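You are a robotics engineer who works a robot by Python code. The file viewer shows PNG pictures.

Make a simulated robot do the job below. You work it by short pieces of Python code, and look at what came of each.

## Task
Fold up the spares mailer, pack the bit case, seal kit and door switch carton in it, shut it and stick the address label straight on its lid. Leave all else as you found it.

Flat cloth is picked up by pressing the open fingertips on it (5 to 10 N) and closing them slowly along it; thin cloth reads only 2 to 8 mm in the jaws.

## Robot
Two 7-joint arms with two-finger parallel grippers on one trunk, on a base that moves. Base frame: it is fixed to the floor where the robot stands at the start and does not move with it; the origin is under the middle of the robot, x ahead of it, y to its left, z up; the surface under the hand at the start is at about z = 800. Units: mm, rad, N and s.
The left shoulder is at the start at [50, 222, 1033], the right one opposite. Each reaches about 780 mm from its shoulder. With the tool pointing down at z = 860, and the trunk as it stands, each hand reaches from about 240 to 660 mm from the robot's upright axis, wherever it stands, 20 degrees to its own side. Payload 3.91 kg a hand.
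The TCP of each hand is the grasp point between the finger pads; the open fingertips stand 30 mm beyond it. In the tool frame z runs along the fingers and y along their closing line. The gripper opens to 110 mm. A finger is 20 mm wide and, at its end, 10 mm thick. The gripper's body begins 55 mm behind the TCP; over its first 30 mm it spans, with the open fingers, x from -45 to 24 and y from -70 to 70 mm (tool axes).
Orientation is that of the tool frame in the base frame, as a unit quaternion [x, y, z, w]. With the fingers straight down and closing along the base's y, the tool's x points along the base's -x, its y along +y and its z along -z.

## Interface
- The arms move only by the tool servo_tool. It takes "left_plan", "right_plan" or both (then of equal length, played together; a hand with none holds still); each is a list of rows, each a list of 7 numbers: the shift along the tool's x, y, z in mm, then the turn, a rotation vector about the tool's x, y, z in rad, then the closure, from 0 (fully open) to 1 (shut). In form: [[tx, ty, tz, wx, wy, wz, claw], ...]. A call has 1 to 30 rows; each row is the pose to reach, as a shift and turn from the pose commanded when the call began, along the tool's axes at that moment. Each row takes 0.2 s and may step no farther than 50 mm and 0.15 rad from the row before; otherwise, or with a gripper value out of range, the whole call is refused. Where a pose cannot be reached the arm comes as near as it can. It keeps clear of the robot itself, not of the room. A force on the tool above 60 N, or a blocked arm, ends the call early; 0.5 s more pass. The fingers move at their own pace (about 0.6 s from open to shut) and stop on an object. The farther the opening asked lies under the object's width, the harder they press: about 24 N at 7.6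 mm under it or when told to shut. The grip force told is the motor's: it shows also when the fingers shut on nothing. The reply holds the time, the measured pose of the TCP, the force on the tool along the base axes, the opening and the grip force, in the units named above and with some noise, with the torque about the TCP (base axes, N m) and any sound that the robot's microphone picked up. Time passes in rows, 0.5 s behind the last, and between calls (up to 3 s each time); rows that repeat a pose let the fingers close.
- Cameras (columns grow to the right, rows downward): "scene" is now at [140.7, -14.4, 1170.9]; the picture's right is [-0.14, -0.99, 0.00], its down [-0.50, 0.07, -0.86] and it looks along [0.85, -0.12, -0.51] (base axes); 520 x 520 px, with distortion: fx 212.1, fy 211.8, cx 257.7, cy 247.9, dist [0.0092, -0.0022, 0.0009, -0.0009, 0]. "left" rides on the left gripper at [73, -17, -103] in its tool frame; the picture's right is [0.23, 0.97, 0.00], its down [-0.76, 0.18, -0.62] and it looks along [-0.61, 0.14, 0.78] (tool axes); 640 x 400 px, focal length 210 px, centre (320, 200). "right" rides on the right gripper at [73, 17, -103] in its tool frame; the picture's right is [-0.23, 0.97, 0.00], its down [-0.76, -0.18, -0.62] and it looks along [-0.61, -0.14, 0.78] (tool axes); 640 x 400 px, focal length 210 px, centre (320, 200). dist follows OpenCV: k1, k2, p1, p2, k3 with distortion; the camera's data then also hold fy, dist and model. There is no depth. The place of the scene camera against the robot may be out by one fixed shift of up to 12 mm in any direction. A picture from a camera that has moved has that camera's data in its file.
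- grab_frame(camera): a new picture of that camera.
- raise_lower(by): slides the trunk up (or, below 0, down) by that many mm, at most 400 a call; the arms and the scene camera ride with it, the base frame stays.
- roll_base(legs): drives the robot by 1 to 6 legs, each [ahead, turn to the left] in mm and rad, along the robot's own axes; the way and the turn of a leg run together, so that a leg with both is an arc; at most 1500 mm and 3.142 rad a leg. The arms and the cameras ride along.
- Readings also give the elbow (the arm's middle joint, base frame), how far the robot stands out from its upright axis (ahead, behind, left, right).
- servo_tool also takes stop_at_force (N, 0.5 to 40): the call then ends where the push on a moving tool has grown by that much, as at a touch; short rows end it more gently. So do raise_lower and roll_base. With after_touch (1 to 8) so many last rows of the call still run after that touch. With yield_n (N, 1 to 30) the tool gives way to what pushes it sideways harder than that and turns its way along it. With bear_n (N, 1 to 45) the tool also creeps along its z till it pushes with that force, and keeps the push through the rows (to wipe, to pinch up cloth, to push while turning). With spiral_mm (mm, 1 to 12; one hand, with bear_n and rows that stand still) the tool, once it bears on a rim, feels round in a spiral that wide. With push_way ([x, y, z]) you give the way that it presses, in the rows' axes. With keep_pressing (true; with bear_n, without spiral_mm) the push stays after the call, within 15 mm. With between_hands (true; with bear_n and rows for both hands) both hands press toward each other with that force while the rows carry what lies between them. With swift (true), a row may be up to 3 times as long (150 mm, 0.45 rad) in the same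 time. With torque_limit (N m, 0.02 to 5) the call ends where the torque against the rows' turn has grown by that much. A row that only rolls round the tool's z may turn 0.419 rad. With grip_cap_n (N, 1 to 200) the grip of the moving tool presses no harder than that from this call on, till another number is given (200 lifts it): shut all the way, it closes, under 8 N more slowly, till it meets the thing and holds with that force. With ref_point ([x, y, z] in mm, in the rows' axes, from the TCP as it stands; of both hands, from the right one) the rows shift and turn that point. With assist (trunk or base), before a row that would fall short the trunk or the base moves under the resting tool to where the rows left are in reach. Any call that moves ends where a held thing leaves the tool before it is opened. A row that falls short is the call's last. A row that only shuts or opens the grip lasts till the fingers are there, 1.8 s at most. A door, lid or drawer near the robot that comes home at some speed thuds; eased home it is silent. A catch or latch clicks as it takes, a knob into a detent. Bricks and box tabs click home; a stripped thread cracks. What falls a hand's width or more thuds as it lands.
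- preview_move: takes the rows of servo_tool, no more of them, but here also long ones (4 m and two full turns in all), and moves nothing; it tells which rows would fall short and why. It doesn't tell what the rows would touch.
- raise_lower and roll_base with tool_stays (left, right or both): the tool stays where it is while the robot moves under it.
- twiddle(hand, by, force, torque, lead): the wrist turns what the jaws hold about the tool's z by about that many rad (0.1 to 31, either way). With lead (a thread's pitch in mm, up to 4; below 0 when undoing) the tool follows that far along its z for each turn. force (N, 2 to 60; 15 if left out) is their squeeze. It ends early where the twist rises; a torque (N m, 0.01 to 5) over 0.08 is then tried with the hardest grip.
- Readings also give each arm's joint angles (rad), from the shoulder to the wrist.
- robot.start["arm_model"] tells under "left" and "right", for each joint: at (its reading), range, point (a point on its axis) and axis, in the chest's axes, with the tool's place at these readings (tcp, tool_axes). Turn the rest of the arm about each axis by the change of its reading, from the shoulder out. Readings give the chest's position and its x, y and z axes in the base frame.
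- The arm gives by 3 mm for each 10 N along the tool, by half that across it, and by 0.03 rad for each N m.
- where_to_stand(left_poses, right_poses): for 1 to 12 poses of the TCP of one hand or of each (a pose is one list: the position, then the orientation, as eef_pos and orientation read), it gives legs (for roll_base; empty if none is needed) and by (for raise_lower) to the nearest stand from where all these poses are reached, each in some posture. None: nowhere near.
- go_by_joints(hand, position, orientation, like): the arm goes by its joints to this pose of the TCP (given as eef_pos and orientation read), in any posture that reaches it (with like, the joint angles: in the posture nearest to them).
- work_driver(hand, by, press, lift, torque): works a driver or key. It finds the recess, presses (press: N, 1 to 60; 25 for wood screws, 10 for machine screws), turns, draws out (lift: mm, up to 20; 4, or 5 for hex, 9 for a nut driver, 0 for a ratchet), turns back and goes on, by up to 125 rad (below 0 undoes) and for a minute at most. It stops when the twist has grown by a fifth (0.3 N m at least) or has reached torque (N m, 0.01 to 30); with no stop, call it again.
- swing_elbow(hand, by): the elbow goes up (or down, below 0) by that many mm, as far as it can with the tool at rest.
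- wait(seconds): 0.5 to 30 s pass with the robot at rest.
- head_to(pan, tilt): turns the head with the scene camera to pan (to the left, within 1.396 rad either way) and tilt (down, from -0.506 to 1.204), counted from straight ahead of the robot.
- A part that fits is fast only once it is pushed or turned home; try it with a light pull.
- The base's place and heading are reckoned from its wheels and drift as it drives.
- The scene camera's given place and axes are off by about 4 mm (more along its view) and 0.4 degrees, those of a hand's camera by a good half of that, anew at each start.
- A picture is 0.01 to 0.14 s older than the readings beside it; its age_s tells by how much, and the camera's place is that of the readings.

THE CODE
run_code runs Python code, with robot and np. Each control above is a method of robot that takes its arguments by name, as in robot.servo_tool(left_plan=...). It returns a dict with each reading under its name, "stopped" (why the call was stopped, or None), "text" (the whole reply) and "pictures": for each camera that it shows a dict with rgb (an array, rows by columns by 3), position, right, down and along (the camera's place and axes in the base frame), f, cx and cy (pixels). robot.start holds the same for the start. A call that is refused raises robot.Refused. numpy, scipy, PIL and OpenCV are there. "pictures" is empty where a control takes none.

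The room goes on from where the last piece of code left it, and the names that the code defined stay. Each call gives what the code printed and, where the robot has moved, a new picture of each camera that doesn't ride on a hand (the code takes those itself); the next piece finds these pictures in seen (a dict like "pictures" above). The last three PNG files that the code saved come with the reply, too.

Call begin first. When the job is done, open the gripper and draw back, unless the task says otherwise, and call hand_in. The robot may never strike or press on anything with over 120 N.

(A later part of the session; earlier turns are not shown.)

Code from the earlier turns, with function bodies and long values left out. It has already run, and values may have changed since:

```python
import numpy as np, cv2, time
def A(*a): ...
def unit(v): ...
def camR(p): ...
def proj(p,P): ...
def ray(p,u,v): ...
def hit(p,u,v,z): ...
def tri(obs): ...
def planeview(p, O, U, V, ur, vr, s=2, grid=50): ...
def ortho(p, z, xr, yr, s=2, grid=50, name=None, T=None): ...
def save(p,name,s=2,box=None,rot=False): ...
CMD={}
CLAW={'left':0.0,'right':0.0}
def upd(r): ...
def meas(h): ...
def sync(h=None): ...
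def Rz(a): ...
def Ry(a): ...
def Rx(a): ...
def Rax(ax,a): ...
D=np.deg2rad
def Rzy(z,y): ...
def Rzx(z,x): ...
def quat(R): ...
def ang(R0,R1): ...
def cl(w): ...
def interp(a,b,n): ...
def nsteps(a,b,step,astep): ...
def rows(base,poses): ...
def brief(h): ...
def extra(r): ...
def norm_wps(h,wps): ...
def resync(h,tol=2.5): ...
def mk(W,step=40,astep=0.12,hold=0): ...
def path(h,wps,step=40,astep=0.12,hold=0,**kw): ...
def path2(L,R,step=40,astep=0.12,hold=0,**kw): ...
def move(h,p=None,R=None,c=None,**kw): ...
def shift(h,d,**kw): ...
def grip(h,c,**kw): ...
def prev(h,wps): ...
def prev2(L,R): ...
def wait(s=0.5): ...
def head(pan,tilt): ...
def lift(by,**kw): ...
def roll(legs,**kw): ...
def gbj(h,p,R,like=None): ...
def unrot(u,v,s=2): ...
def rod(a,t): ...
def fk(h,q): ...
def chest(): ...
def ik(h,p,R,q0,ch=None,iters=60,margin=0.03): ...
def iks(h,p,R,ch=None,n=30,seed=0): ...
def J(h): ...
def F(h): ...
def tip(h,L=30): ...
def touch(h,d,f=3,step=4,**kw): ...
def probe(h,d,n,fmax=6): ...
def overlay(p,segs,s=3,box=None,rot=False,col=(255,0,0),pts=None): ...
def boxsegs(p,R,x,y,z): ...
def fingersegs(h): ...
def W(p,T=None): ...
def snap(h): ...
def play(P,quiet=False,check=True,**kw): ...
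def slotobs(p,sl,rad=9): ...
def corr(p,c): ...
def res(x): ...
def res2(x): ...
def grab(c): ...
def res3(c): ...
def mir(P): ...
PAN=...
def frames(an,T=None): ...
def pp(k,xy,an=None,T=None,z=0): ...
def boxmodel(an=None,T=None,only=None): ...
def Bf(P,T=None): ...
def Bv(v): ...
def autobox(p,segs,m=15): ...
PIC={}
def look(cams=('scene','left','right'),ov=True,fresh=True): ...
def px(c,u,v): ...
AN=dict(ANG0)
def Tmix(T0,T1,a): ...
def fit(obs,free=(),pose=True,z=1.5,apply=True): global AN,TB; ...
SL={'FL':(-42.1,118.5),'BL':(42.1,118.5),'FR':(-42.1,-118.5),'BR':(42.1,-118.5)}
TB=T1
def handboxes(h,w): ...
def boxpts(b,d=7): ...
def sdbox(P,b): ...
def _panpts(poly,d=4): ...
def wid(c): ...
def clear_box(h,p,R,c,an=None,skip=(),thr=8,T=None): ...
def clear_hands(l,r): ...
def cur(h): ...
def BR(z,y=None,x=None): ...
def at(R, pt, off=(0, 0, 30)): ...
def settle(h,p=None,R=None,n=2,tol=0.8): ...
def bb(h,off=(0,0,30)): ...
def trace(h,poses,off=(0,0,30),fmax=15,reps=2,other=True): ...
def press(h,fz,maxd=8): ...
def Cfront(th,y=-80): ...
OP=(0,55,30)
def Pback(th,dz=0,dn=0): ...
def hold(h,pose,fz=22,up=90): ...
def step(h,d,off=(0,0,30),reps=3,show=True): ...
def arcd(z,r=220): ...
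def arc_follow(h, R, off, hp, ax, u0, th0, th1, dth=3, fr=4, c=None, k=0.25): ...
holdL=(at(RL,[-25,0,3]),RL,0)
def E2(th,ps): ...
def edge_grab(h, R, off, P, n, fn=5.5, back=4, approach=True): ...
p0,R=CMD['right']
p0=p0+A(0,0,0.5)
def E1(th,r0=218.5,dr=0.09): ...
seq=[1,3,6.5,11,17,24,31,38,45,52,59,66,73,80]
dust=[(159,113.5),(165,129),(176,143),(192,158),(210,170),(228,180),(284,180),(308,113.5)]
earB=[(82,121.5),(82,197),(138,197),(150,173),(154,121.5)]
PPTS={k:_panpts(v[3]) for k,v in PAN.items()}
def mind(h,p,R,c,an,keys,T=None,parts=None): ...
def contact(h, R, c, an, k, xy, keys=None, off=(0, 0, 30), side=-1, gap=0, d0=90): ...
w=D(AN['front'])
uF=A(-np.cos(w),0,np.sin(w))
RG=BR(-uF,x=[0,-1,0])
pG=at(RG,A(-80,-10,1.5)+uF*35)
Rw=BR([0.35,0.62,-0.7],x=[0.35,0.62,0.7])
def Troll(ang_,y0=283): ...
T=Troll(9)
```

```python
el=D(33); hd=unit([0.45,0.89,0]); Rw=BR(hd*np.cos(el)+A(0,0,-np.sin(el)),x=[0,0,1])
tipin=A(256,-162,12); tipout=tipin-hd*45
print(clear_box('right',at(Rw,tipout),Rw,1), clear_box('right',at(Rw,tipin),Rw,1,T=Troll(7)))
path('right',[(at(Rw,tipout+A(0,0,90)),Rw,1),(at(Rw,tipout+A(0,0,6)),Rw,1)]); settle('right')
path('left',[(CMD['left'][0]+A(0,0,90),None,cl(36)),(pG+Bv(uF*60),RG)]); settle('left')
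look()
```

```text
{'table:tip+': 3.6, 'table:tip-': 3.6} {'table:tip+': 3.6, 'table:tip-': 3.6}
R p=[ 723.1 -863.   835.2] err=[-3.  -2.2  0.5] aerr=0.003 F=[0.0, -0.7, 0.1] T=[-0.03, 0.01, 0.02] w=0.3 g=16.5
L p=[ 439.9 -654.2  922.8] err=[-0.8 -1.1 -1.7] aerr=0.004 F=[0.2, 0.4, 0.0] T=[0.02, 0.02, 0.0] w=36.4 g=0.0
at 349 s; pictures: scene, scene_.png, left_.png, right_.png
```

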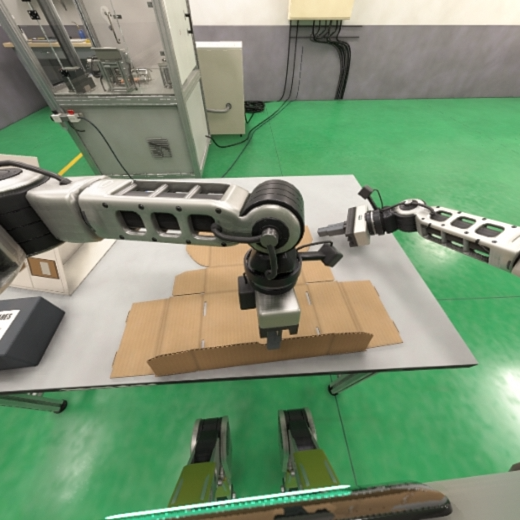

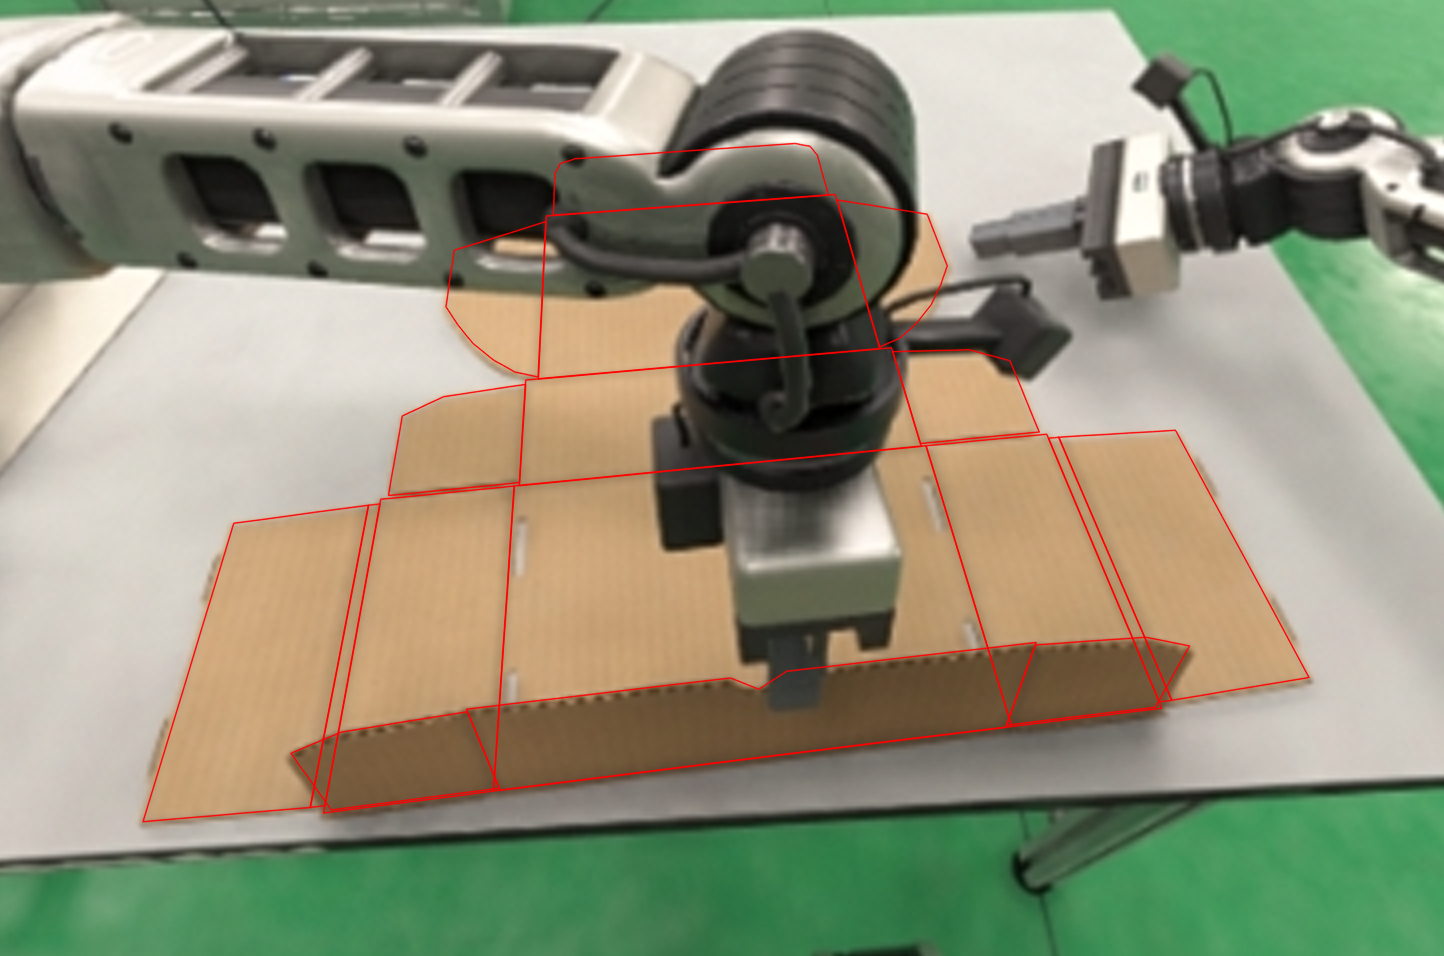

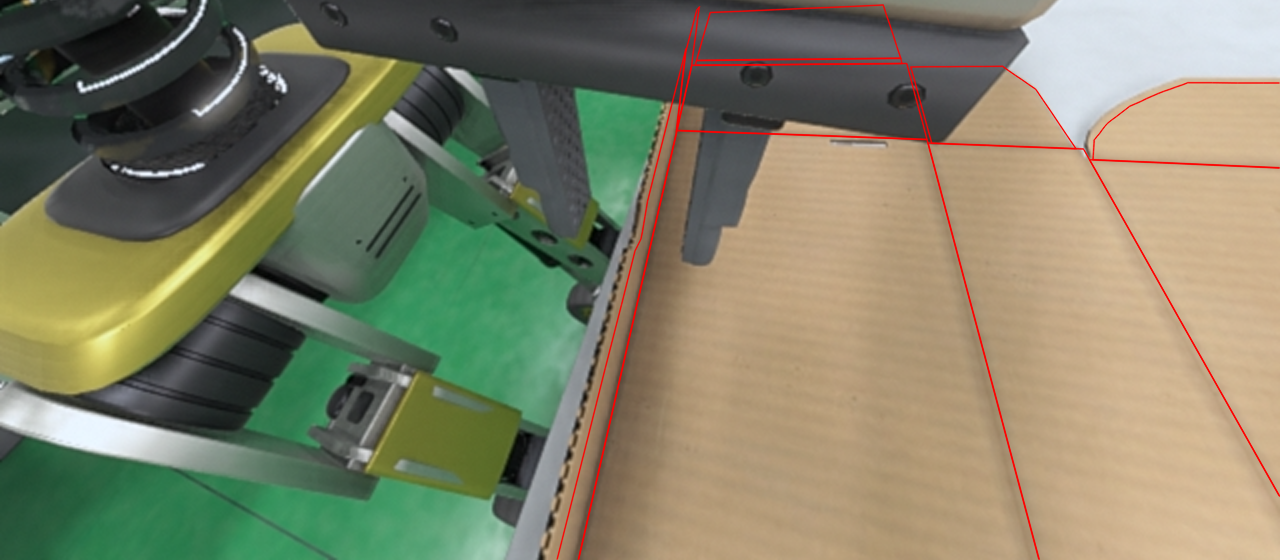

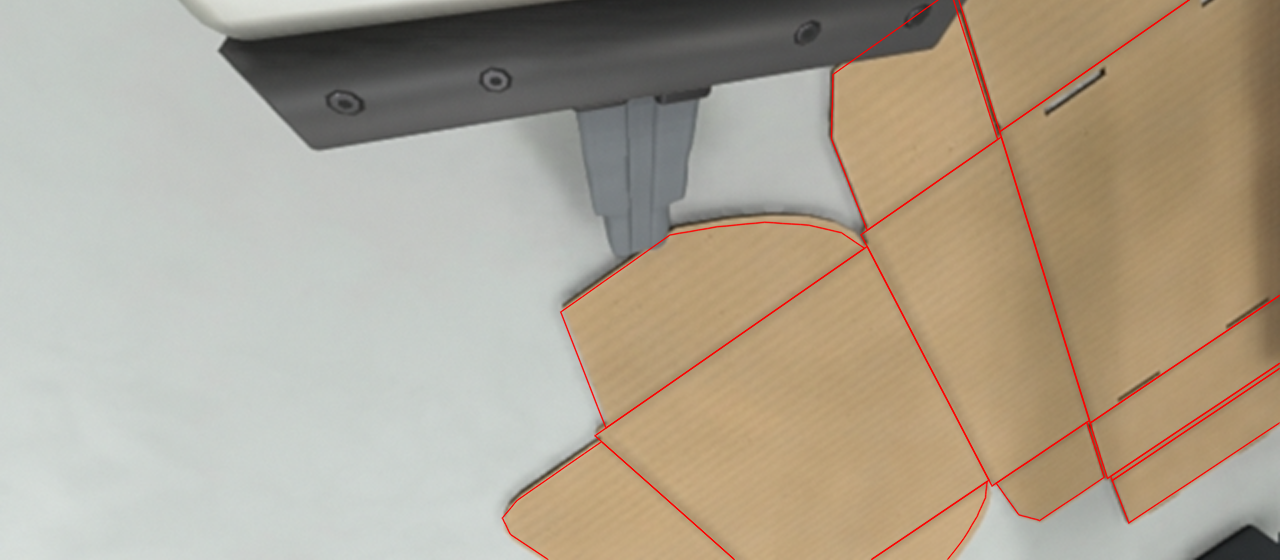

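```python
pG=at(RG,A(-80.5,-30,1.5)+uF*35)
path('left',[(pG+Bv(uF*45),RG),(pG,RG)],step=20,quiet=True); settle('left')
grip('left',1,grip_cap_n=15)
def carry(h,T0,Ts,p0=None,R0=None):
    p0=CMD[h][0] if p0 is None else p0; R0=CMD[h][1] if R0 is None else R0
    pl=T0[1].T@(p0-T0[0]); Rl=T0[1].T@R0
    return [(T[0]+T[1]@pl,T[1]@Rl,CLAW[h]) for T in Ts]
G0=cur('left')
play({'left':carry('left',TB,[Troll(x) for x in np.linspace(0,9,10)[1:]])})
TB0=TB; TB=Troll(9); look(('scene','right')); TB=TB0
```

```text
L p=[ 430.  -673.8  865.5] err=[ 0.9 -0.4 -0.2] aerr=0.004 F=[-0.2, 0.4, 0.2] T=[-0.01, -0.01, -0.03] w=2.8 g=14.8
L p=[ 430.4 -658.2  914. ] err=[1.6 1.2 0.2] aerr=0.002 F=[-0.6, 0.5, -1.3] T=[0.11, 0.0, 0.04] w=2.8 g=14.3
at 356 s; pictures: scene, scene_.png, right_.png
```

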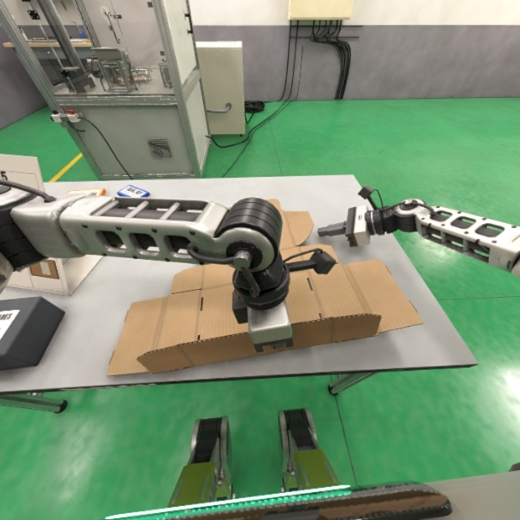

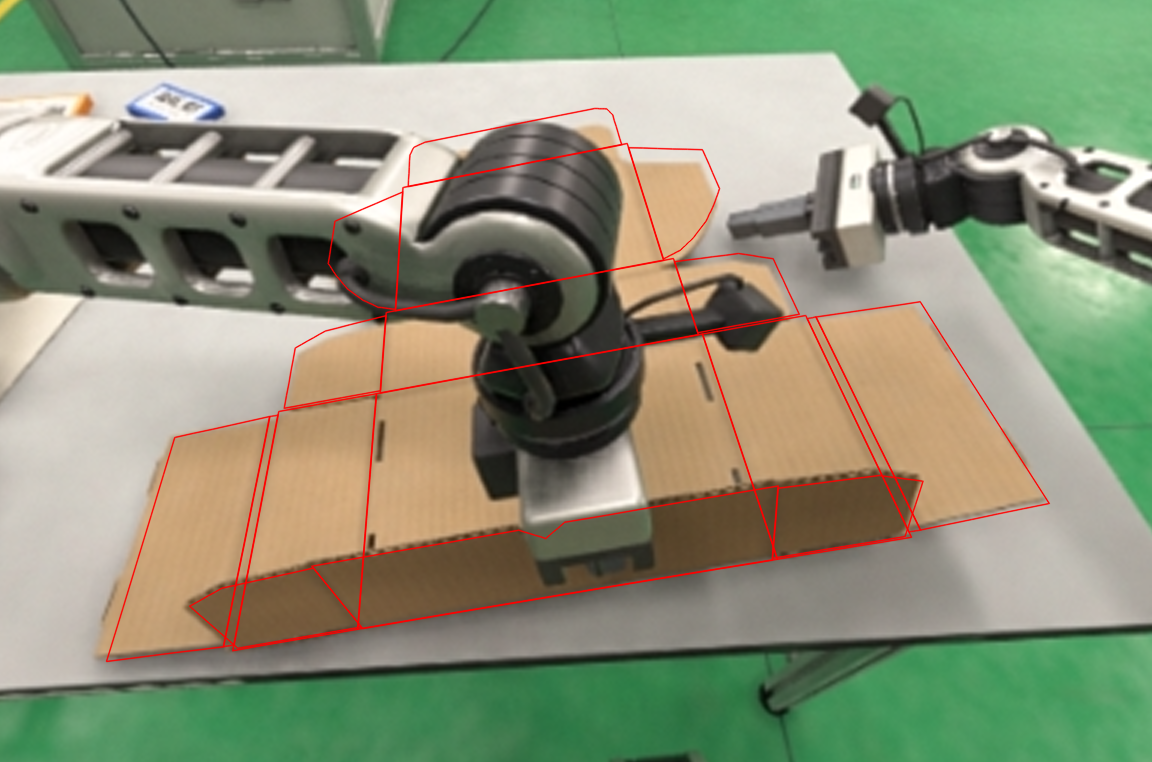

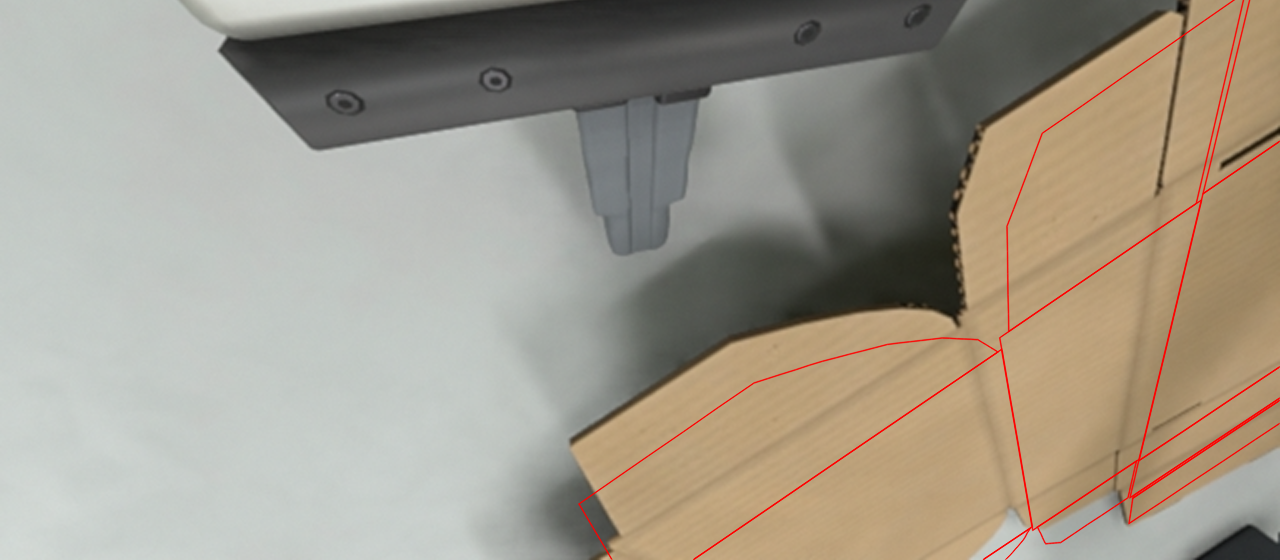

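```python
X,e=tri([px('right',570,439),px('scene',700,163)]); print(Bf(X),e)
X,e=tri([px('right',729,340),px('scene',716,199)]); print(Bf(X),e)
zf=Bf(X)[2]
if zf>45:
    path('right',[(at(Rw,tipout+A(0,0,1)),),(at(Rw,tipin+A(0,0,1)),)],step=12)
    play({'left':carry('left',TB,[Troll(x) for x in np.linspace(9,0,10)[1:]],*G0[:2])})
    print(bb('right')); AN['back']=12
    look(('scene','right'))
```

```text
[ 284.93  -175.534   56.203] [0.2, 0.2]
[ 228.619 -174.722   59.451] [0.7, 0.7]
R p=[ 745.4 -819.6  829. ] err=[ 0.   0.6 -0.7] aerr=0.010 F=[-0.6, 0.5, -0.6] T=[-0.01, 0.01, -0.02] w=0.3 g=16.4
L p=[ 429.2 -674.3  867.4] err=[ 0.1 -0.9  1.7] aerr=0.004 F=[0.7, 0.8, -0.8] T=[-0.15, -0.09, 0.24] w=2.8 g=14.6
R ptB=[ 256.  -161.3   12.2] FB=[-0.4 -0.4 -0.5] w=0.3
at 360 s; pictures: scene, scene_.png, right_.png
```

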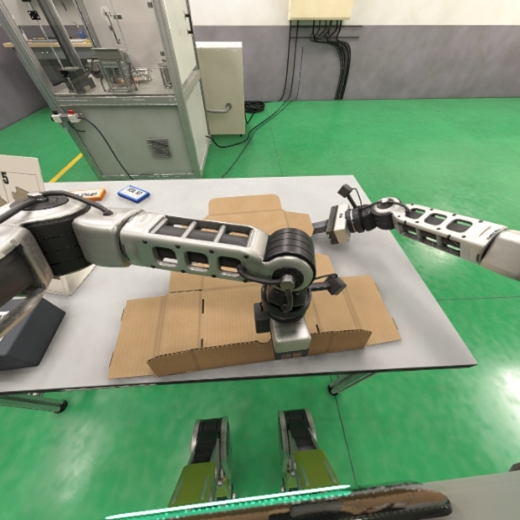

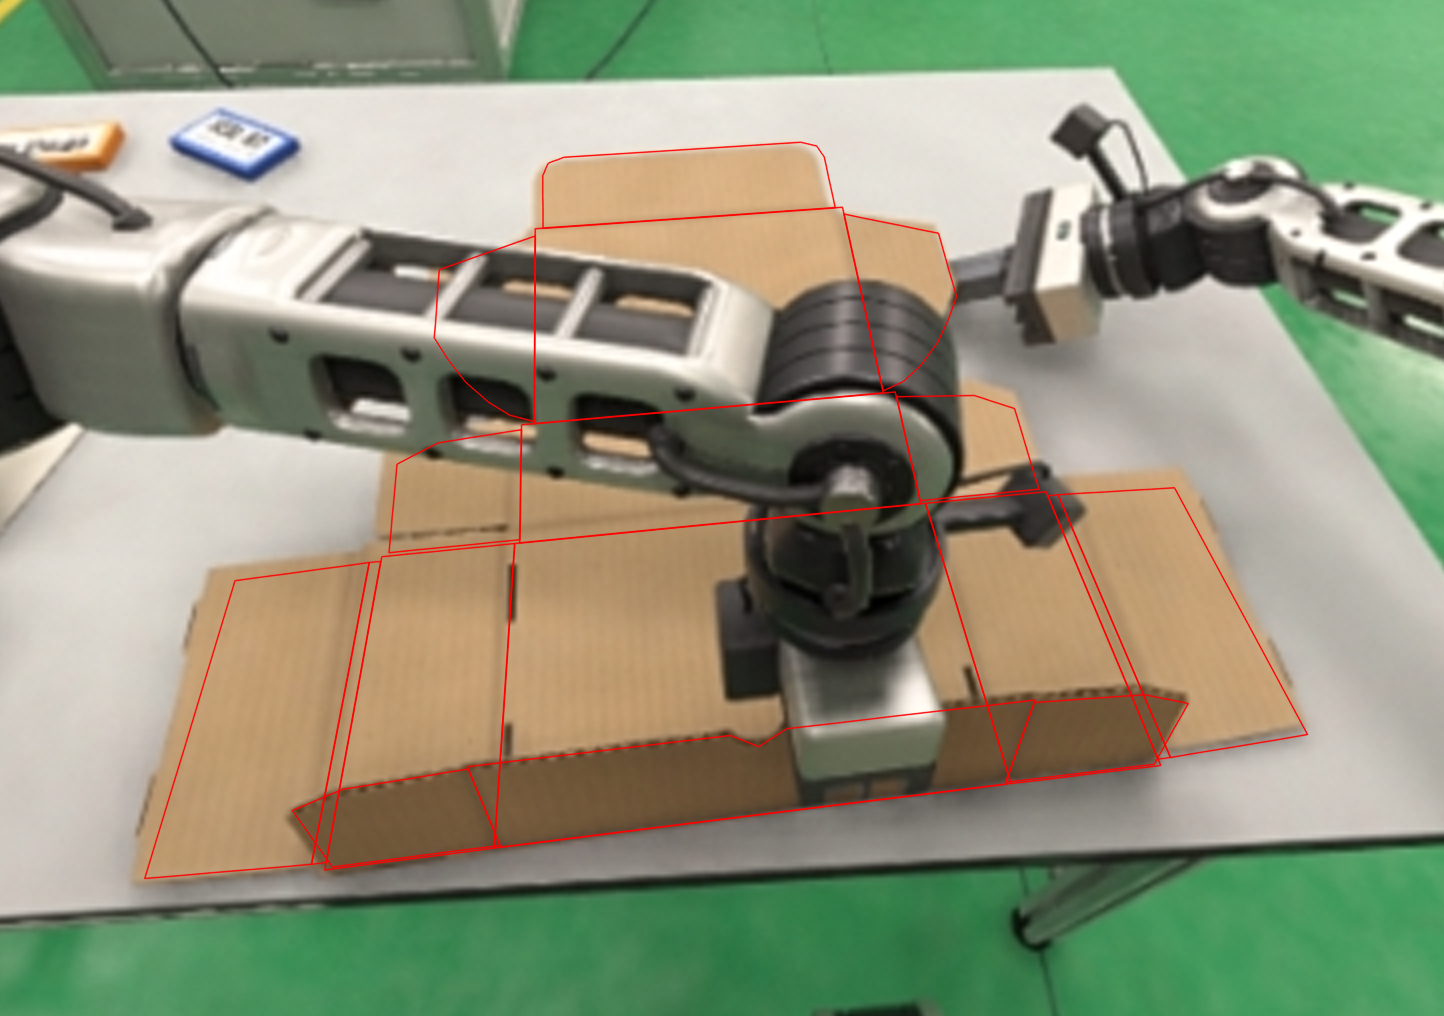

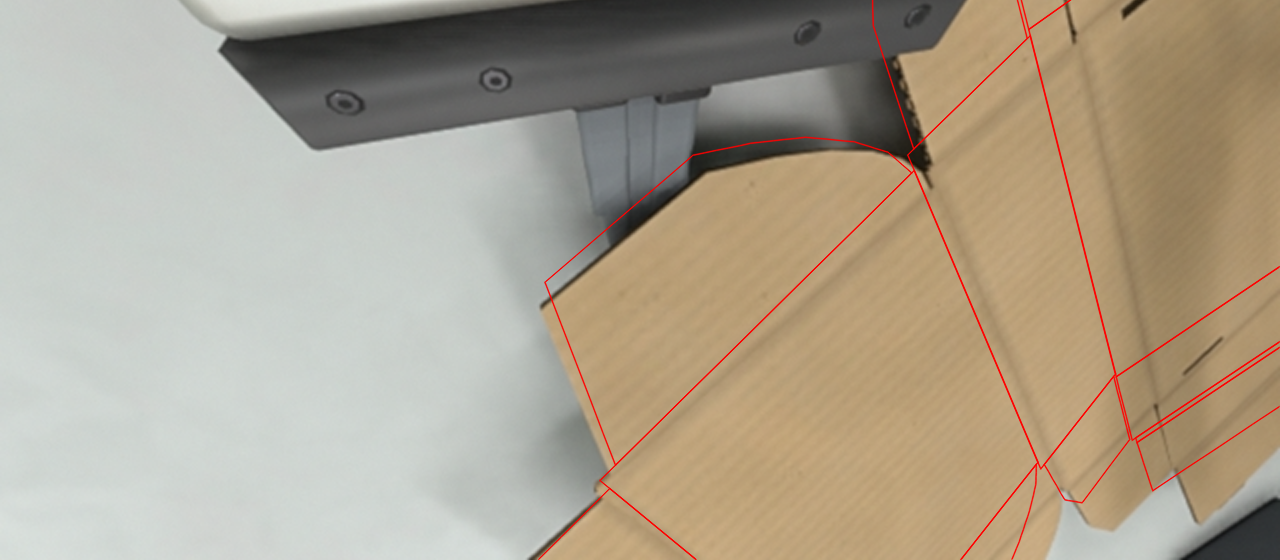

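```python
grip('left',cl(30),quiet=True)
RL=BR([0,0,-1],[0,1,0]); holdL=(at(RL,[-22,0,3]),RL,0)
path('left',[(CMD['left'][0]+Bv(uF*65),),(holdL[0]+A(0,0,105),RL),(holdL[0]+A(0,0,30),RL,0)],quiet=True)
settle('left')
move('left',holdL[0]+A(0,0,4),step=6,quiet=True)
move('left',holdL[0]-A(0,0,3),step=3,quiet=True); press('left',15)
print(bb('right'))
look(('scene','right'))
```

```text
L ptB=[-21.8  -0.8   1.8] FB=[ 1.4  3.5 13.2] w=109.7
R ptB=[ 256.  -161.    12.4] FB=[-1.2 -1.2 -1.4] w=0.3
at 371 s; pictures: scene, scene_.png, right_.png
```

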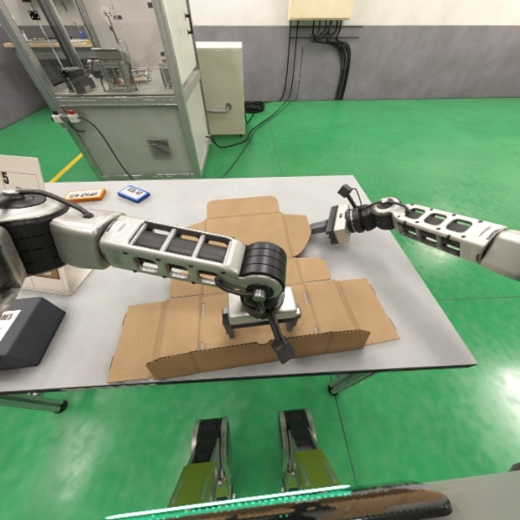

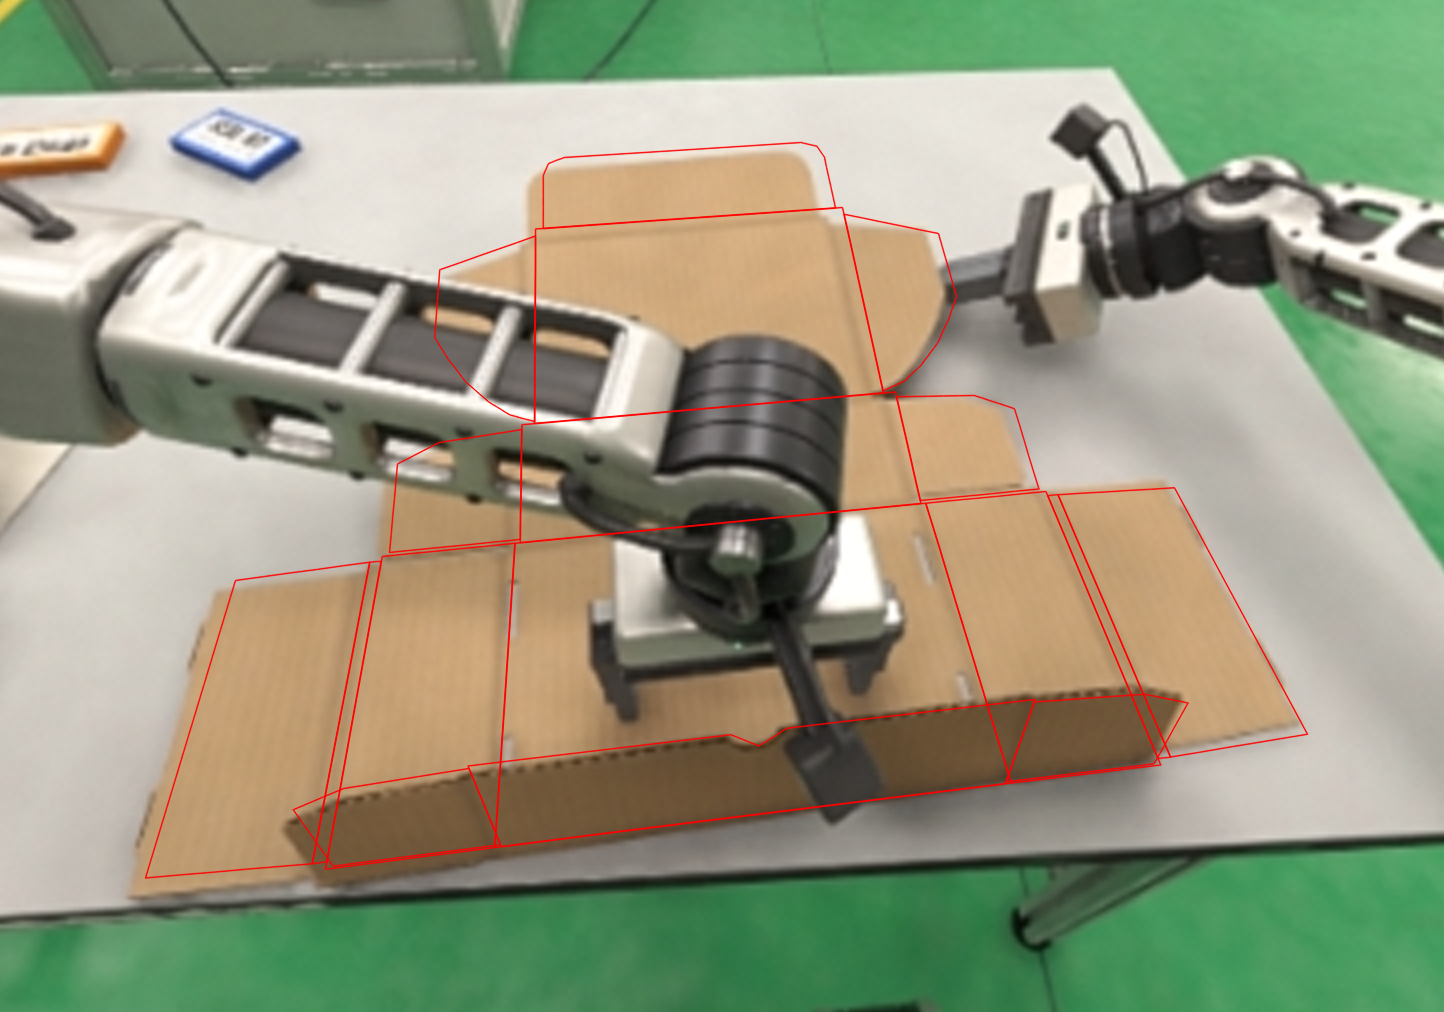

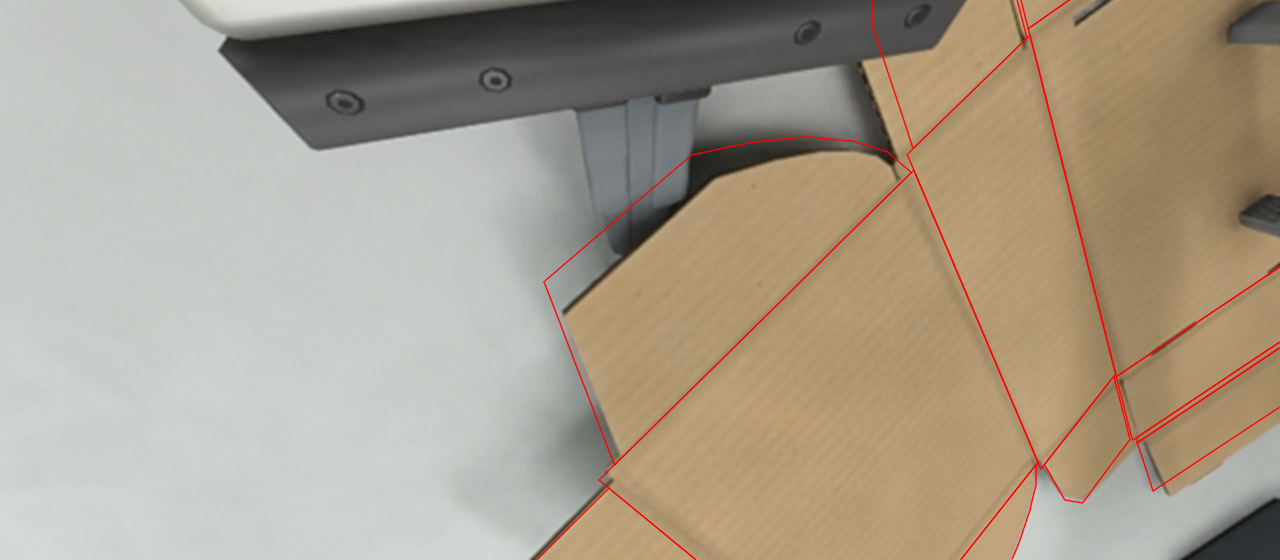

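```python
fit([('scene',512,608,'base',SL['BL']),('scene',925,559,'base',SL['BR']),('scene',130,898,'innerL',(-74,281.5)),('scene',217,592,'innerL',(74,281.5)),('scene',1166,482,'innerR',(74,-281.5)),('scene',1299,722,'innerR',(-74,-281.5)),('right',564,313,'dustR',(284,-180)),('right',713,179,'dustR',(228,-180)),('right',609,483,'lid',(314.5,-113.5))],['back','dustR'])
print(bb('right'))
Rw=CMD['right'][1]
P=[]
for th,yy in ((12,-160),(15,-150),(20,-143),(28,-138),(38,-136),(50,-136)):
    an=dict(AN,back=th,dustR=0); p=contact('right',Rw,1,an,'dustR',(256,yy)); P.append((p,Rw,1)); print(th,np.round(Bf(p+Rw[:,2]*30)),clear_box('right',p,Rw,1,an))
```

```text
pose [ 494.4 -638. ] 2.53 {'back': np.float64(10.9), 'dustR': np.float64(7.0)} res [0.1 0.7 1.4 2.4 1.7 2.3 0.4 1.5 0.8]
R ptB=[ 254.5 -169.9   12.3] FB=[ 0.1 -0.2 -1.2] w=0.3
12 [ 260. -160.   -1.] {'dustR:fin+': 7.1, 'dustR:fin-': 0.1, 'table:tip+': -8.9, 'table:tip-': -8.9, 'table:fin+': 4.7, 'table:fin-': 4.7}
15 [ 263. -150.   -0.] {'dustR:fin+': 7.6, 'dustR:fin-': 0.1, 'table:tip+': -8.5, 'table:tip-': -8.5, 'table:fin+': 5.1, 'table:fin-': 5.1}
20 [ 265. -143.    8.] {'dustR:fin-': 0.1, 'table:tip+': -0.2, 'table:tip-': -0.2}
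28 [ 265. -138.   28.] {'dustR:fin-': 0.1, 'dustR:body': 7.5}
38 [ 260. -136.   57.] {'dustR:fin-': 0.1, 'dustR:body': 5.8}
50 [ 243. -136.   94.] {'dustR:fin-': 0.1, 'dustR:body': 3.6}
at 371 s; pictures: none, as the robot has not moved
```

```python
trace('right',[(at(Rw,p),Rw,1) for p in [(256,-161,15),(259,-152,20),(261,-145,29),(260,-141,45),(255,-141,66),(241,-141,96)]],reps=0)
AN['back']=50; AN['dustR']=0; look(('scene','right'))
```

```text
R ptB=[ 255.2 -161.2   14.5] FB=[-0.3 -2.2 -0.6] w=0.3 | o [ 0.3  3.1 11.2] 
R ptB=[ 258.6 -152.    19.1] FB=[-1.  -3.2 -2. ] w=0.3 | o [ 0.6  2.9 12. ] 
R ptB=[ 259.  -144.5   29.7] FB=[ 0.3 -1.7 -0.6] w=0.3 | o [ 0.7  2.3 12.5] 
R ptB=[ 258.9 -139.2   44.5] FB=[-0.7 -1.7 -2.5] w=0.3 | o [ 0.9  3.4 12.7] 
R ptB=[ 253.  -141.3   63.8] FB=[-0.6 -1.4 -1.8] w=0.3 | o [ 0.6  3.5 13.2] 
R ptB=[ 242.3 -139.9   94.1] FB=[-0.6 -2.9 -1.8] w=0.3 | o [ 1.   2.2 11.8]
at 375 s; pictures: scene, scene_.png, right_.png
```

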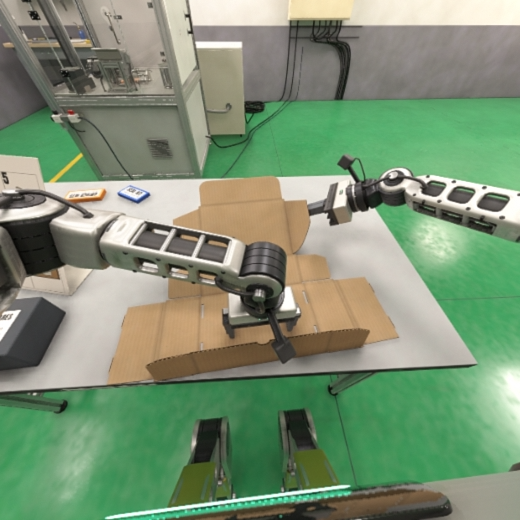

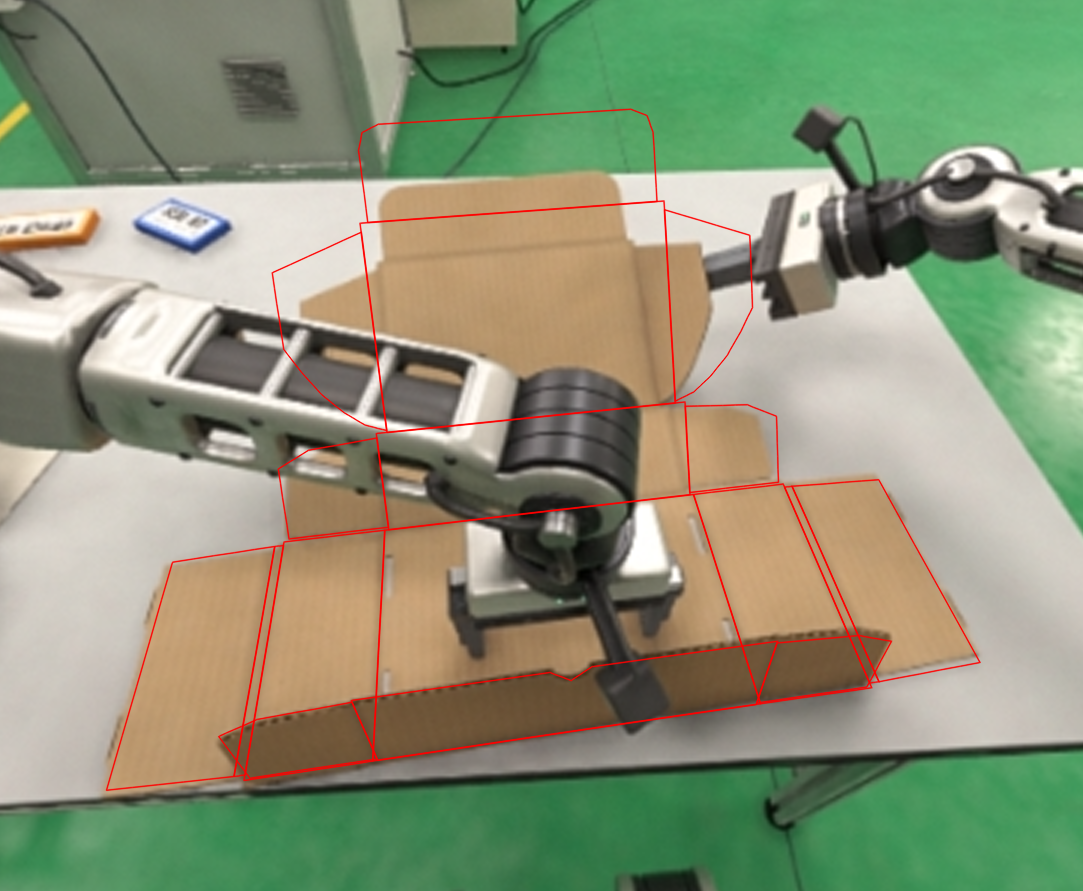

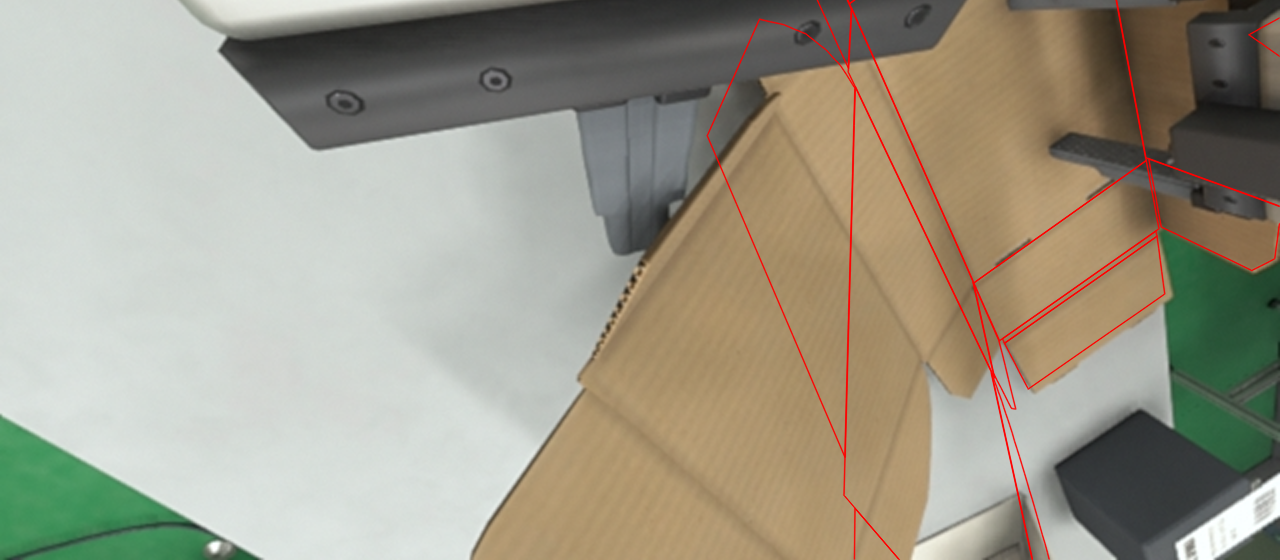

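```python
AN['back']=28; AN['dustR']=45
fit([('scene',388,575,'base',SL['BL']),('scene',697,530,'base',SL['BR']),('scene',107,790,'innerL',(-74,281.5)),('scene',169,565,'innerL',(74,281.5)),('scene',876,475,'innerR',(74,-281.5)),('scene',700,243,'dustR',(284,-180)),('scene',630,241,'lid',(314.5,-113.5)),('scene',381,263,'lid',(314.5,113.5)),('scene',302,302,'dustL',(284,180)),('right',579,379,'lid',(314.5,-113.5)),('right',775,112,'lid',(157.5,-113.5)),('right',924,361,'lid',(157.5,113.5)),('right',968,397,'earBL',(138,197))],['back','lid','dustR'])
print(bb('right'), clear_box('right',*cur('right')))
```

```text
pose [ 495.7 -636.7] 3.29 {'back': np.float64(20.5), 'lid': np.float64(6.5), 'dustR': np.float64(43.5)} res [1.1 2.  2.3 0.6 2.4 1.1 1.2 1.9 1.9 3.1 0.7 2.8 1.1]
R ptB=[ 239.2 -144.2   94.1] FB=[ 0.1 -1.4 -2.1] w=0.3 {'dustR:tip+': -1.6, 'dustR:tip-': -6.0, 'dustR:fin+': -1.6, 'dustR:fin-': -6.1}
at 375 s; pictures: none, as the robot has not moved
```

```python
t,Rk=frames(AN)['dustR']; p,R=meas('right'); print(Rk.T@(p+R@A(10,-10,30)-t),Rk.T@(p+R@A(0,0,30)-t))
P=[]
for th,ld,du,z in ((25,7,35,(0.42,0.82,-0.4)),(32,7,28,(0.37,0.88,-0.28)),(42,7,24,(0.3,0.92,-0.22)),(54,7,22,(0.15,0.95,-0.22)),(66,7,22,(0,0.95,-0.28))):
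    an=dict(AN,back=th,lid=ld,dustR=du); Rq=BR(z,x=[0,0,1]); p=contact('right',Rq,1,an,'dustR',(256,-148)); P.append((p,Rq,1))
    q=ik('right',p,Rq,J('right'))
    print(th,np.round(Bf(p+Rq[:,2]*30)),clear_box('right',p,Rq,1,an),round(q[1],3),q[0])
print(prev('right',P))
```

```text
[ 262.603 -148.938    6.512] [ 264.361 -148.733   -7.519]
25 [ 232. -153.   90.] {'dustR:tip-': 3.6, 'dustR:fin-': 0.0} 0.0 [ 0.974  0.93  -1.262  1.389 -0.668  0.699 -1.452]
32 [ 223. -153.  104.] {'dustR:tip-': 3.6, 'dustR:fin-': 0.0} 0.0 [ 0.897  0.912 -1.159  1.327 -0.533  0.835 -1.625]
42 [ 205. -153.  125.] {'dustR:tip-': 3.8, 'dustR:fin-': 0.0} 0.0 [ 0.888  0.936 -1.128  1.34  -0.476  0.94  -1.669]
54 [ 175. -152.  149.] {'dustR:tip-': 1.7, 'dustR:fin-': 0.1} 0.0 [ 0.95   0.965 -1.151  1.358 -0.478  1.106 -1.654]
66 [ 140. -151.  167.] {'dustR:tip-': 0.0, 'dustR:fin-': 1.3} 0.0 [ 1.029  1.008 -1.193  1.424 -0.523  1.231 -1.609]
every row is in reach
at 375 s; pictures: scene
```

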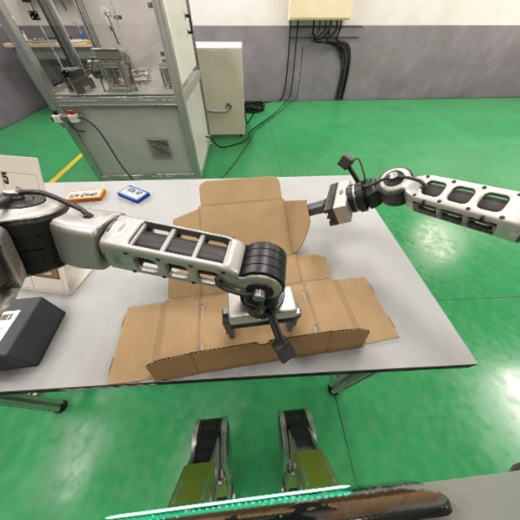

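```python
trace('right',P,reps=0)
AN.update(back=66,lid=7,dustR=22); look(('scene','right'))
```

```text
R ptB=[ 232.1 -150.8   90.7] FB=[ 0.6 -1.  -0.8] w=0.3 | o [ 1.3  2.5 12.3] 
R ptB=[ 221.9 -151.7  103.8] FB=[ 0.8 -0.2 -1.6] w=0.3 | o [ 0.2  1.8 11.7] 
R ptB=[ 202.7 -152.2  123.3] FB=[ 0.4 -0.3 -2.1] w=0.3 | o [-0.4  2.  11.9] 
R ptB=[ 173.1 -150.8  148. ] FB=[ 1.2 -0.8 -1.3] w=0.3 | o [-0.   2.8 11.6] 
R ptB=[ 138.  -149.1  165.2] FB=[ 1.9 -1.7 -2.5] w=0.3 | o [-0.3  2.7 12.1]
at 379 s; pictures: scene, scene_.png, right_.png
```

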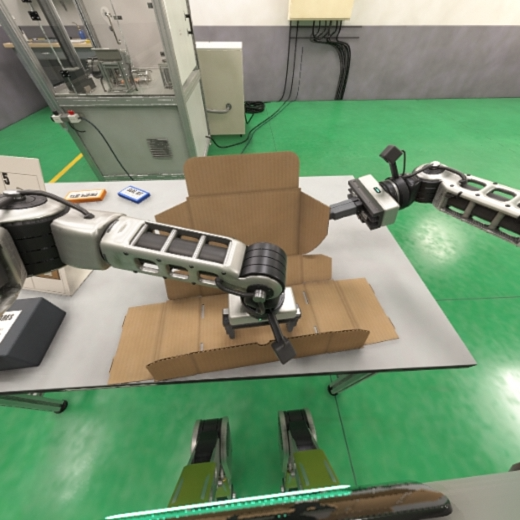

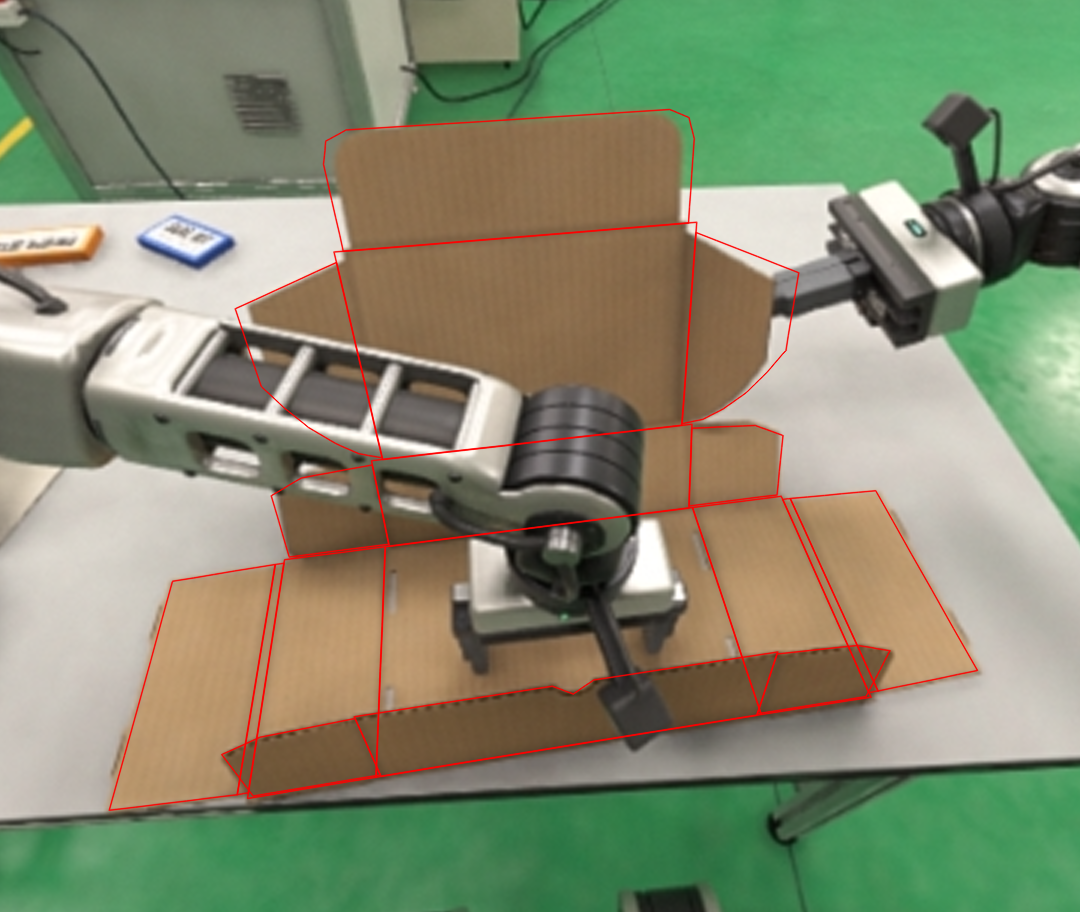

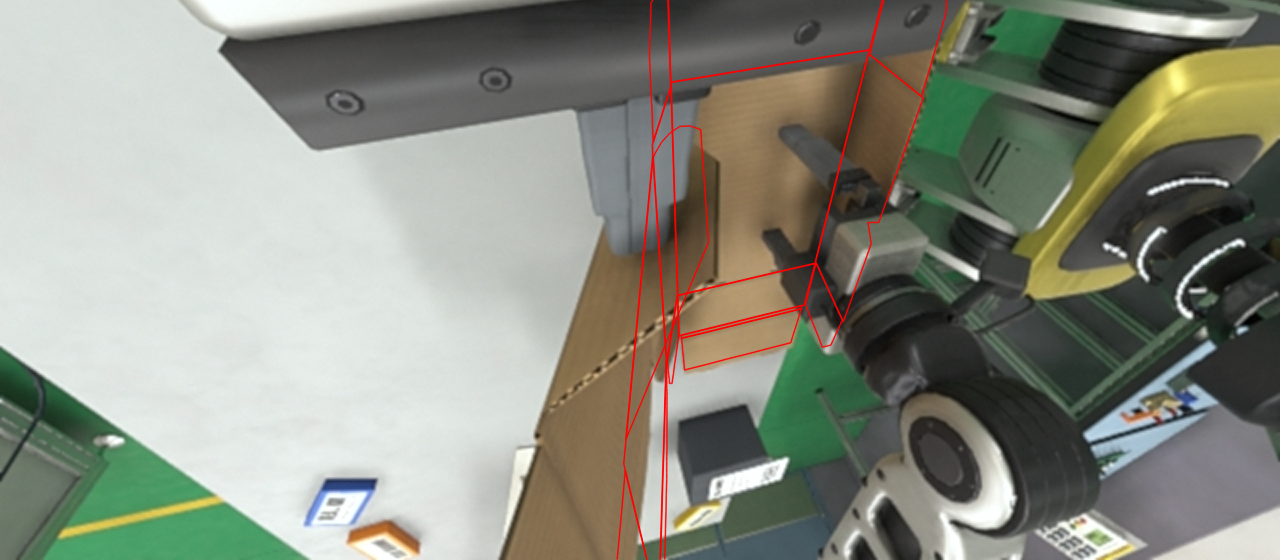

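```python
fit([('scene',771,271,'dustR',(284,-180)),('right',718,280,'dustR',(284,-180)),('right',536,436,'lid',(314.5,-113.5)),('scene',690,226,'lid',(314.5,-113.5)),('scene',346,253,'lid',(314.5,113.5)),('scene',783,435,'earBR',(138,-197)),('scene',273,496,'earBL',(138,197))],['back','lid','dustR'],pose=False)
t,Rk=frames(AN)['dustR']; p,R=meas('right'); xy=(Rk.T@(p+R@A(0,0,30)-t))[:2]; print(xy)
P=[]
for th,z in ((72,(-0.08,0.95,-0.3)),(82,(-0.15,0.93,-0.33)),(90,(-0.2,0.92,-0.35)),(98,(-0.25,0.9,-0.38))):
    an=dict(AN,back=th); Rq=BR(z,x=[0,0,1]); p=contact('right',Rq,1,an,'dustR',xy); P.append((p,Rq,1))
    print(th,np.round(Bf(p+Rq[:,2]*30)),clear_box('right',p,Rq,1,an),clear_box('left',*cur('left'),an,skip=['base']),clear_hands(cur('left'),P[-1]))
print(prev('right',P))
trace('right',P,reps=0); wait(1.5)
path('right',P[::-1][1:]+[(P[0][0]+Bv([30,-10,-10]),),(P[0][0]+Bv([50,-80,-10]),)],step=20)
AN.update(back=62,lid=0,dustR=10); look(('scene','right'))
```

```text
pose [ 495.7 -636.7] 3.29 {'back': np.float64(59.0), 'lid': np.float64(8.4), 'dustR': np.float64(47.5)} res [2.8 2.8 4.4 8.  6.8 4.3 3.9]
[ 254.264 -152.757]
72 [  99. -148.  174.] {'dustR:tip+': 5.7, 'dustR:tip-': 0.1} {'table:tip+': -2.3, 'table:tip-': -2.3} (105.3, 'body/tip-')
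82 [  67. -147.  175.] {'dustR:tip+': 5.3, 'dustR:tip-': 0.0} {'table:tip+': -2.3, 'table:tip-': -2.3} (89.0, 'body/tip-')
90 [  42. -146.  171.] {'dustR:tip+': 4.7, 'dustR:tip-': 0.1} {'table:tip+': -2.3, 'table:tip-': -2.3} (80.0, 'body/tip-')
98 [  18. -145.  164.] {'dustR:tip+': 3.6, 'dustR:tip-': 0.1} {'lid:wrist': -1.5, 'tuck:wrist': -8.5, 'table:tip+': -2.3, 'table:tip-': -2.3} (71.7, 'body/tip+')
every row is in reach
R ptB=[  94.6 -145.8  173. ] FB=[ 1.1 -1.  -0.8] w=0.3 | o [ 0.4  1.8 11.9] 
R ptB=[  65.7 -146.   173.9] FB=[ 1.3 -0.9 -0.7] w=0.3 | o [ 0.   1.9 12.2] 
R ptB=[  39.4 -144.   171.3] FB=[ 0.5 -1.4 -0.8] w=0.3 | o [-1.4  1.5 11.5] 
R ptB=[  18.2 -143.   163.1] FB=[ 2.2 -0.2  0.4] w=0.3 | o [ 0.2  1.3 12.9] 
R p=[ 660.5 -882.2  971.9] err=[-0.6  1.8 -1.7] aerr=0.008 F=[-0.2, 0.3, -0.1] T=[0.0, -0.02, 0.01] w=0.3 g=15.9
at 387 s; pictures: scene, scene_.png, right_.png
```

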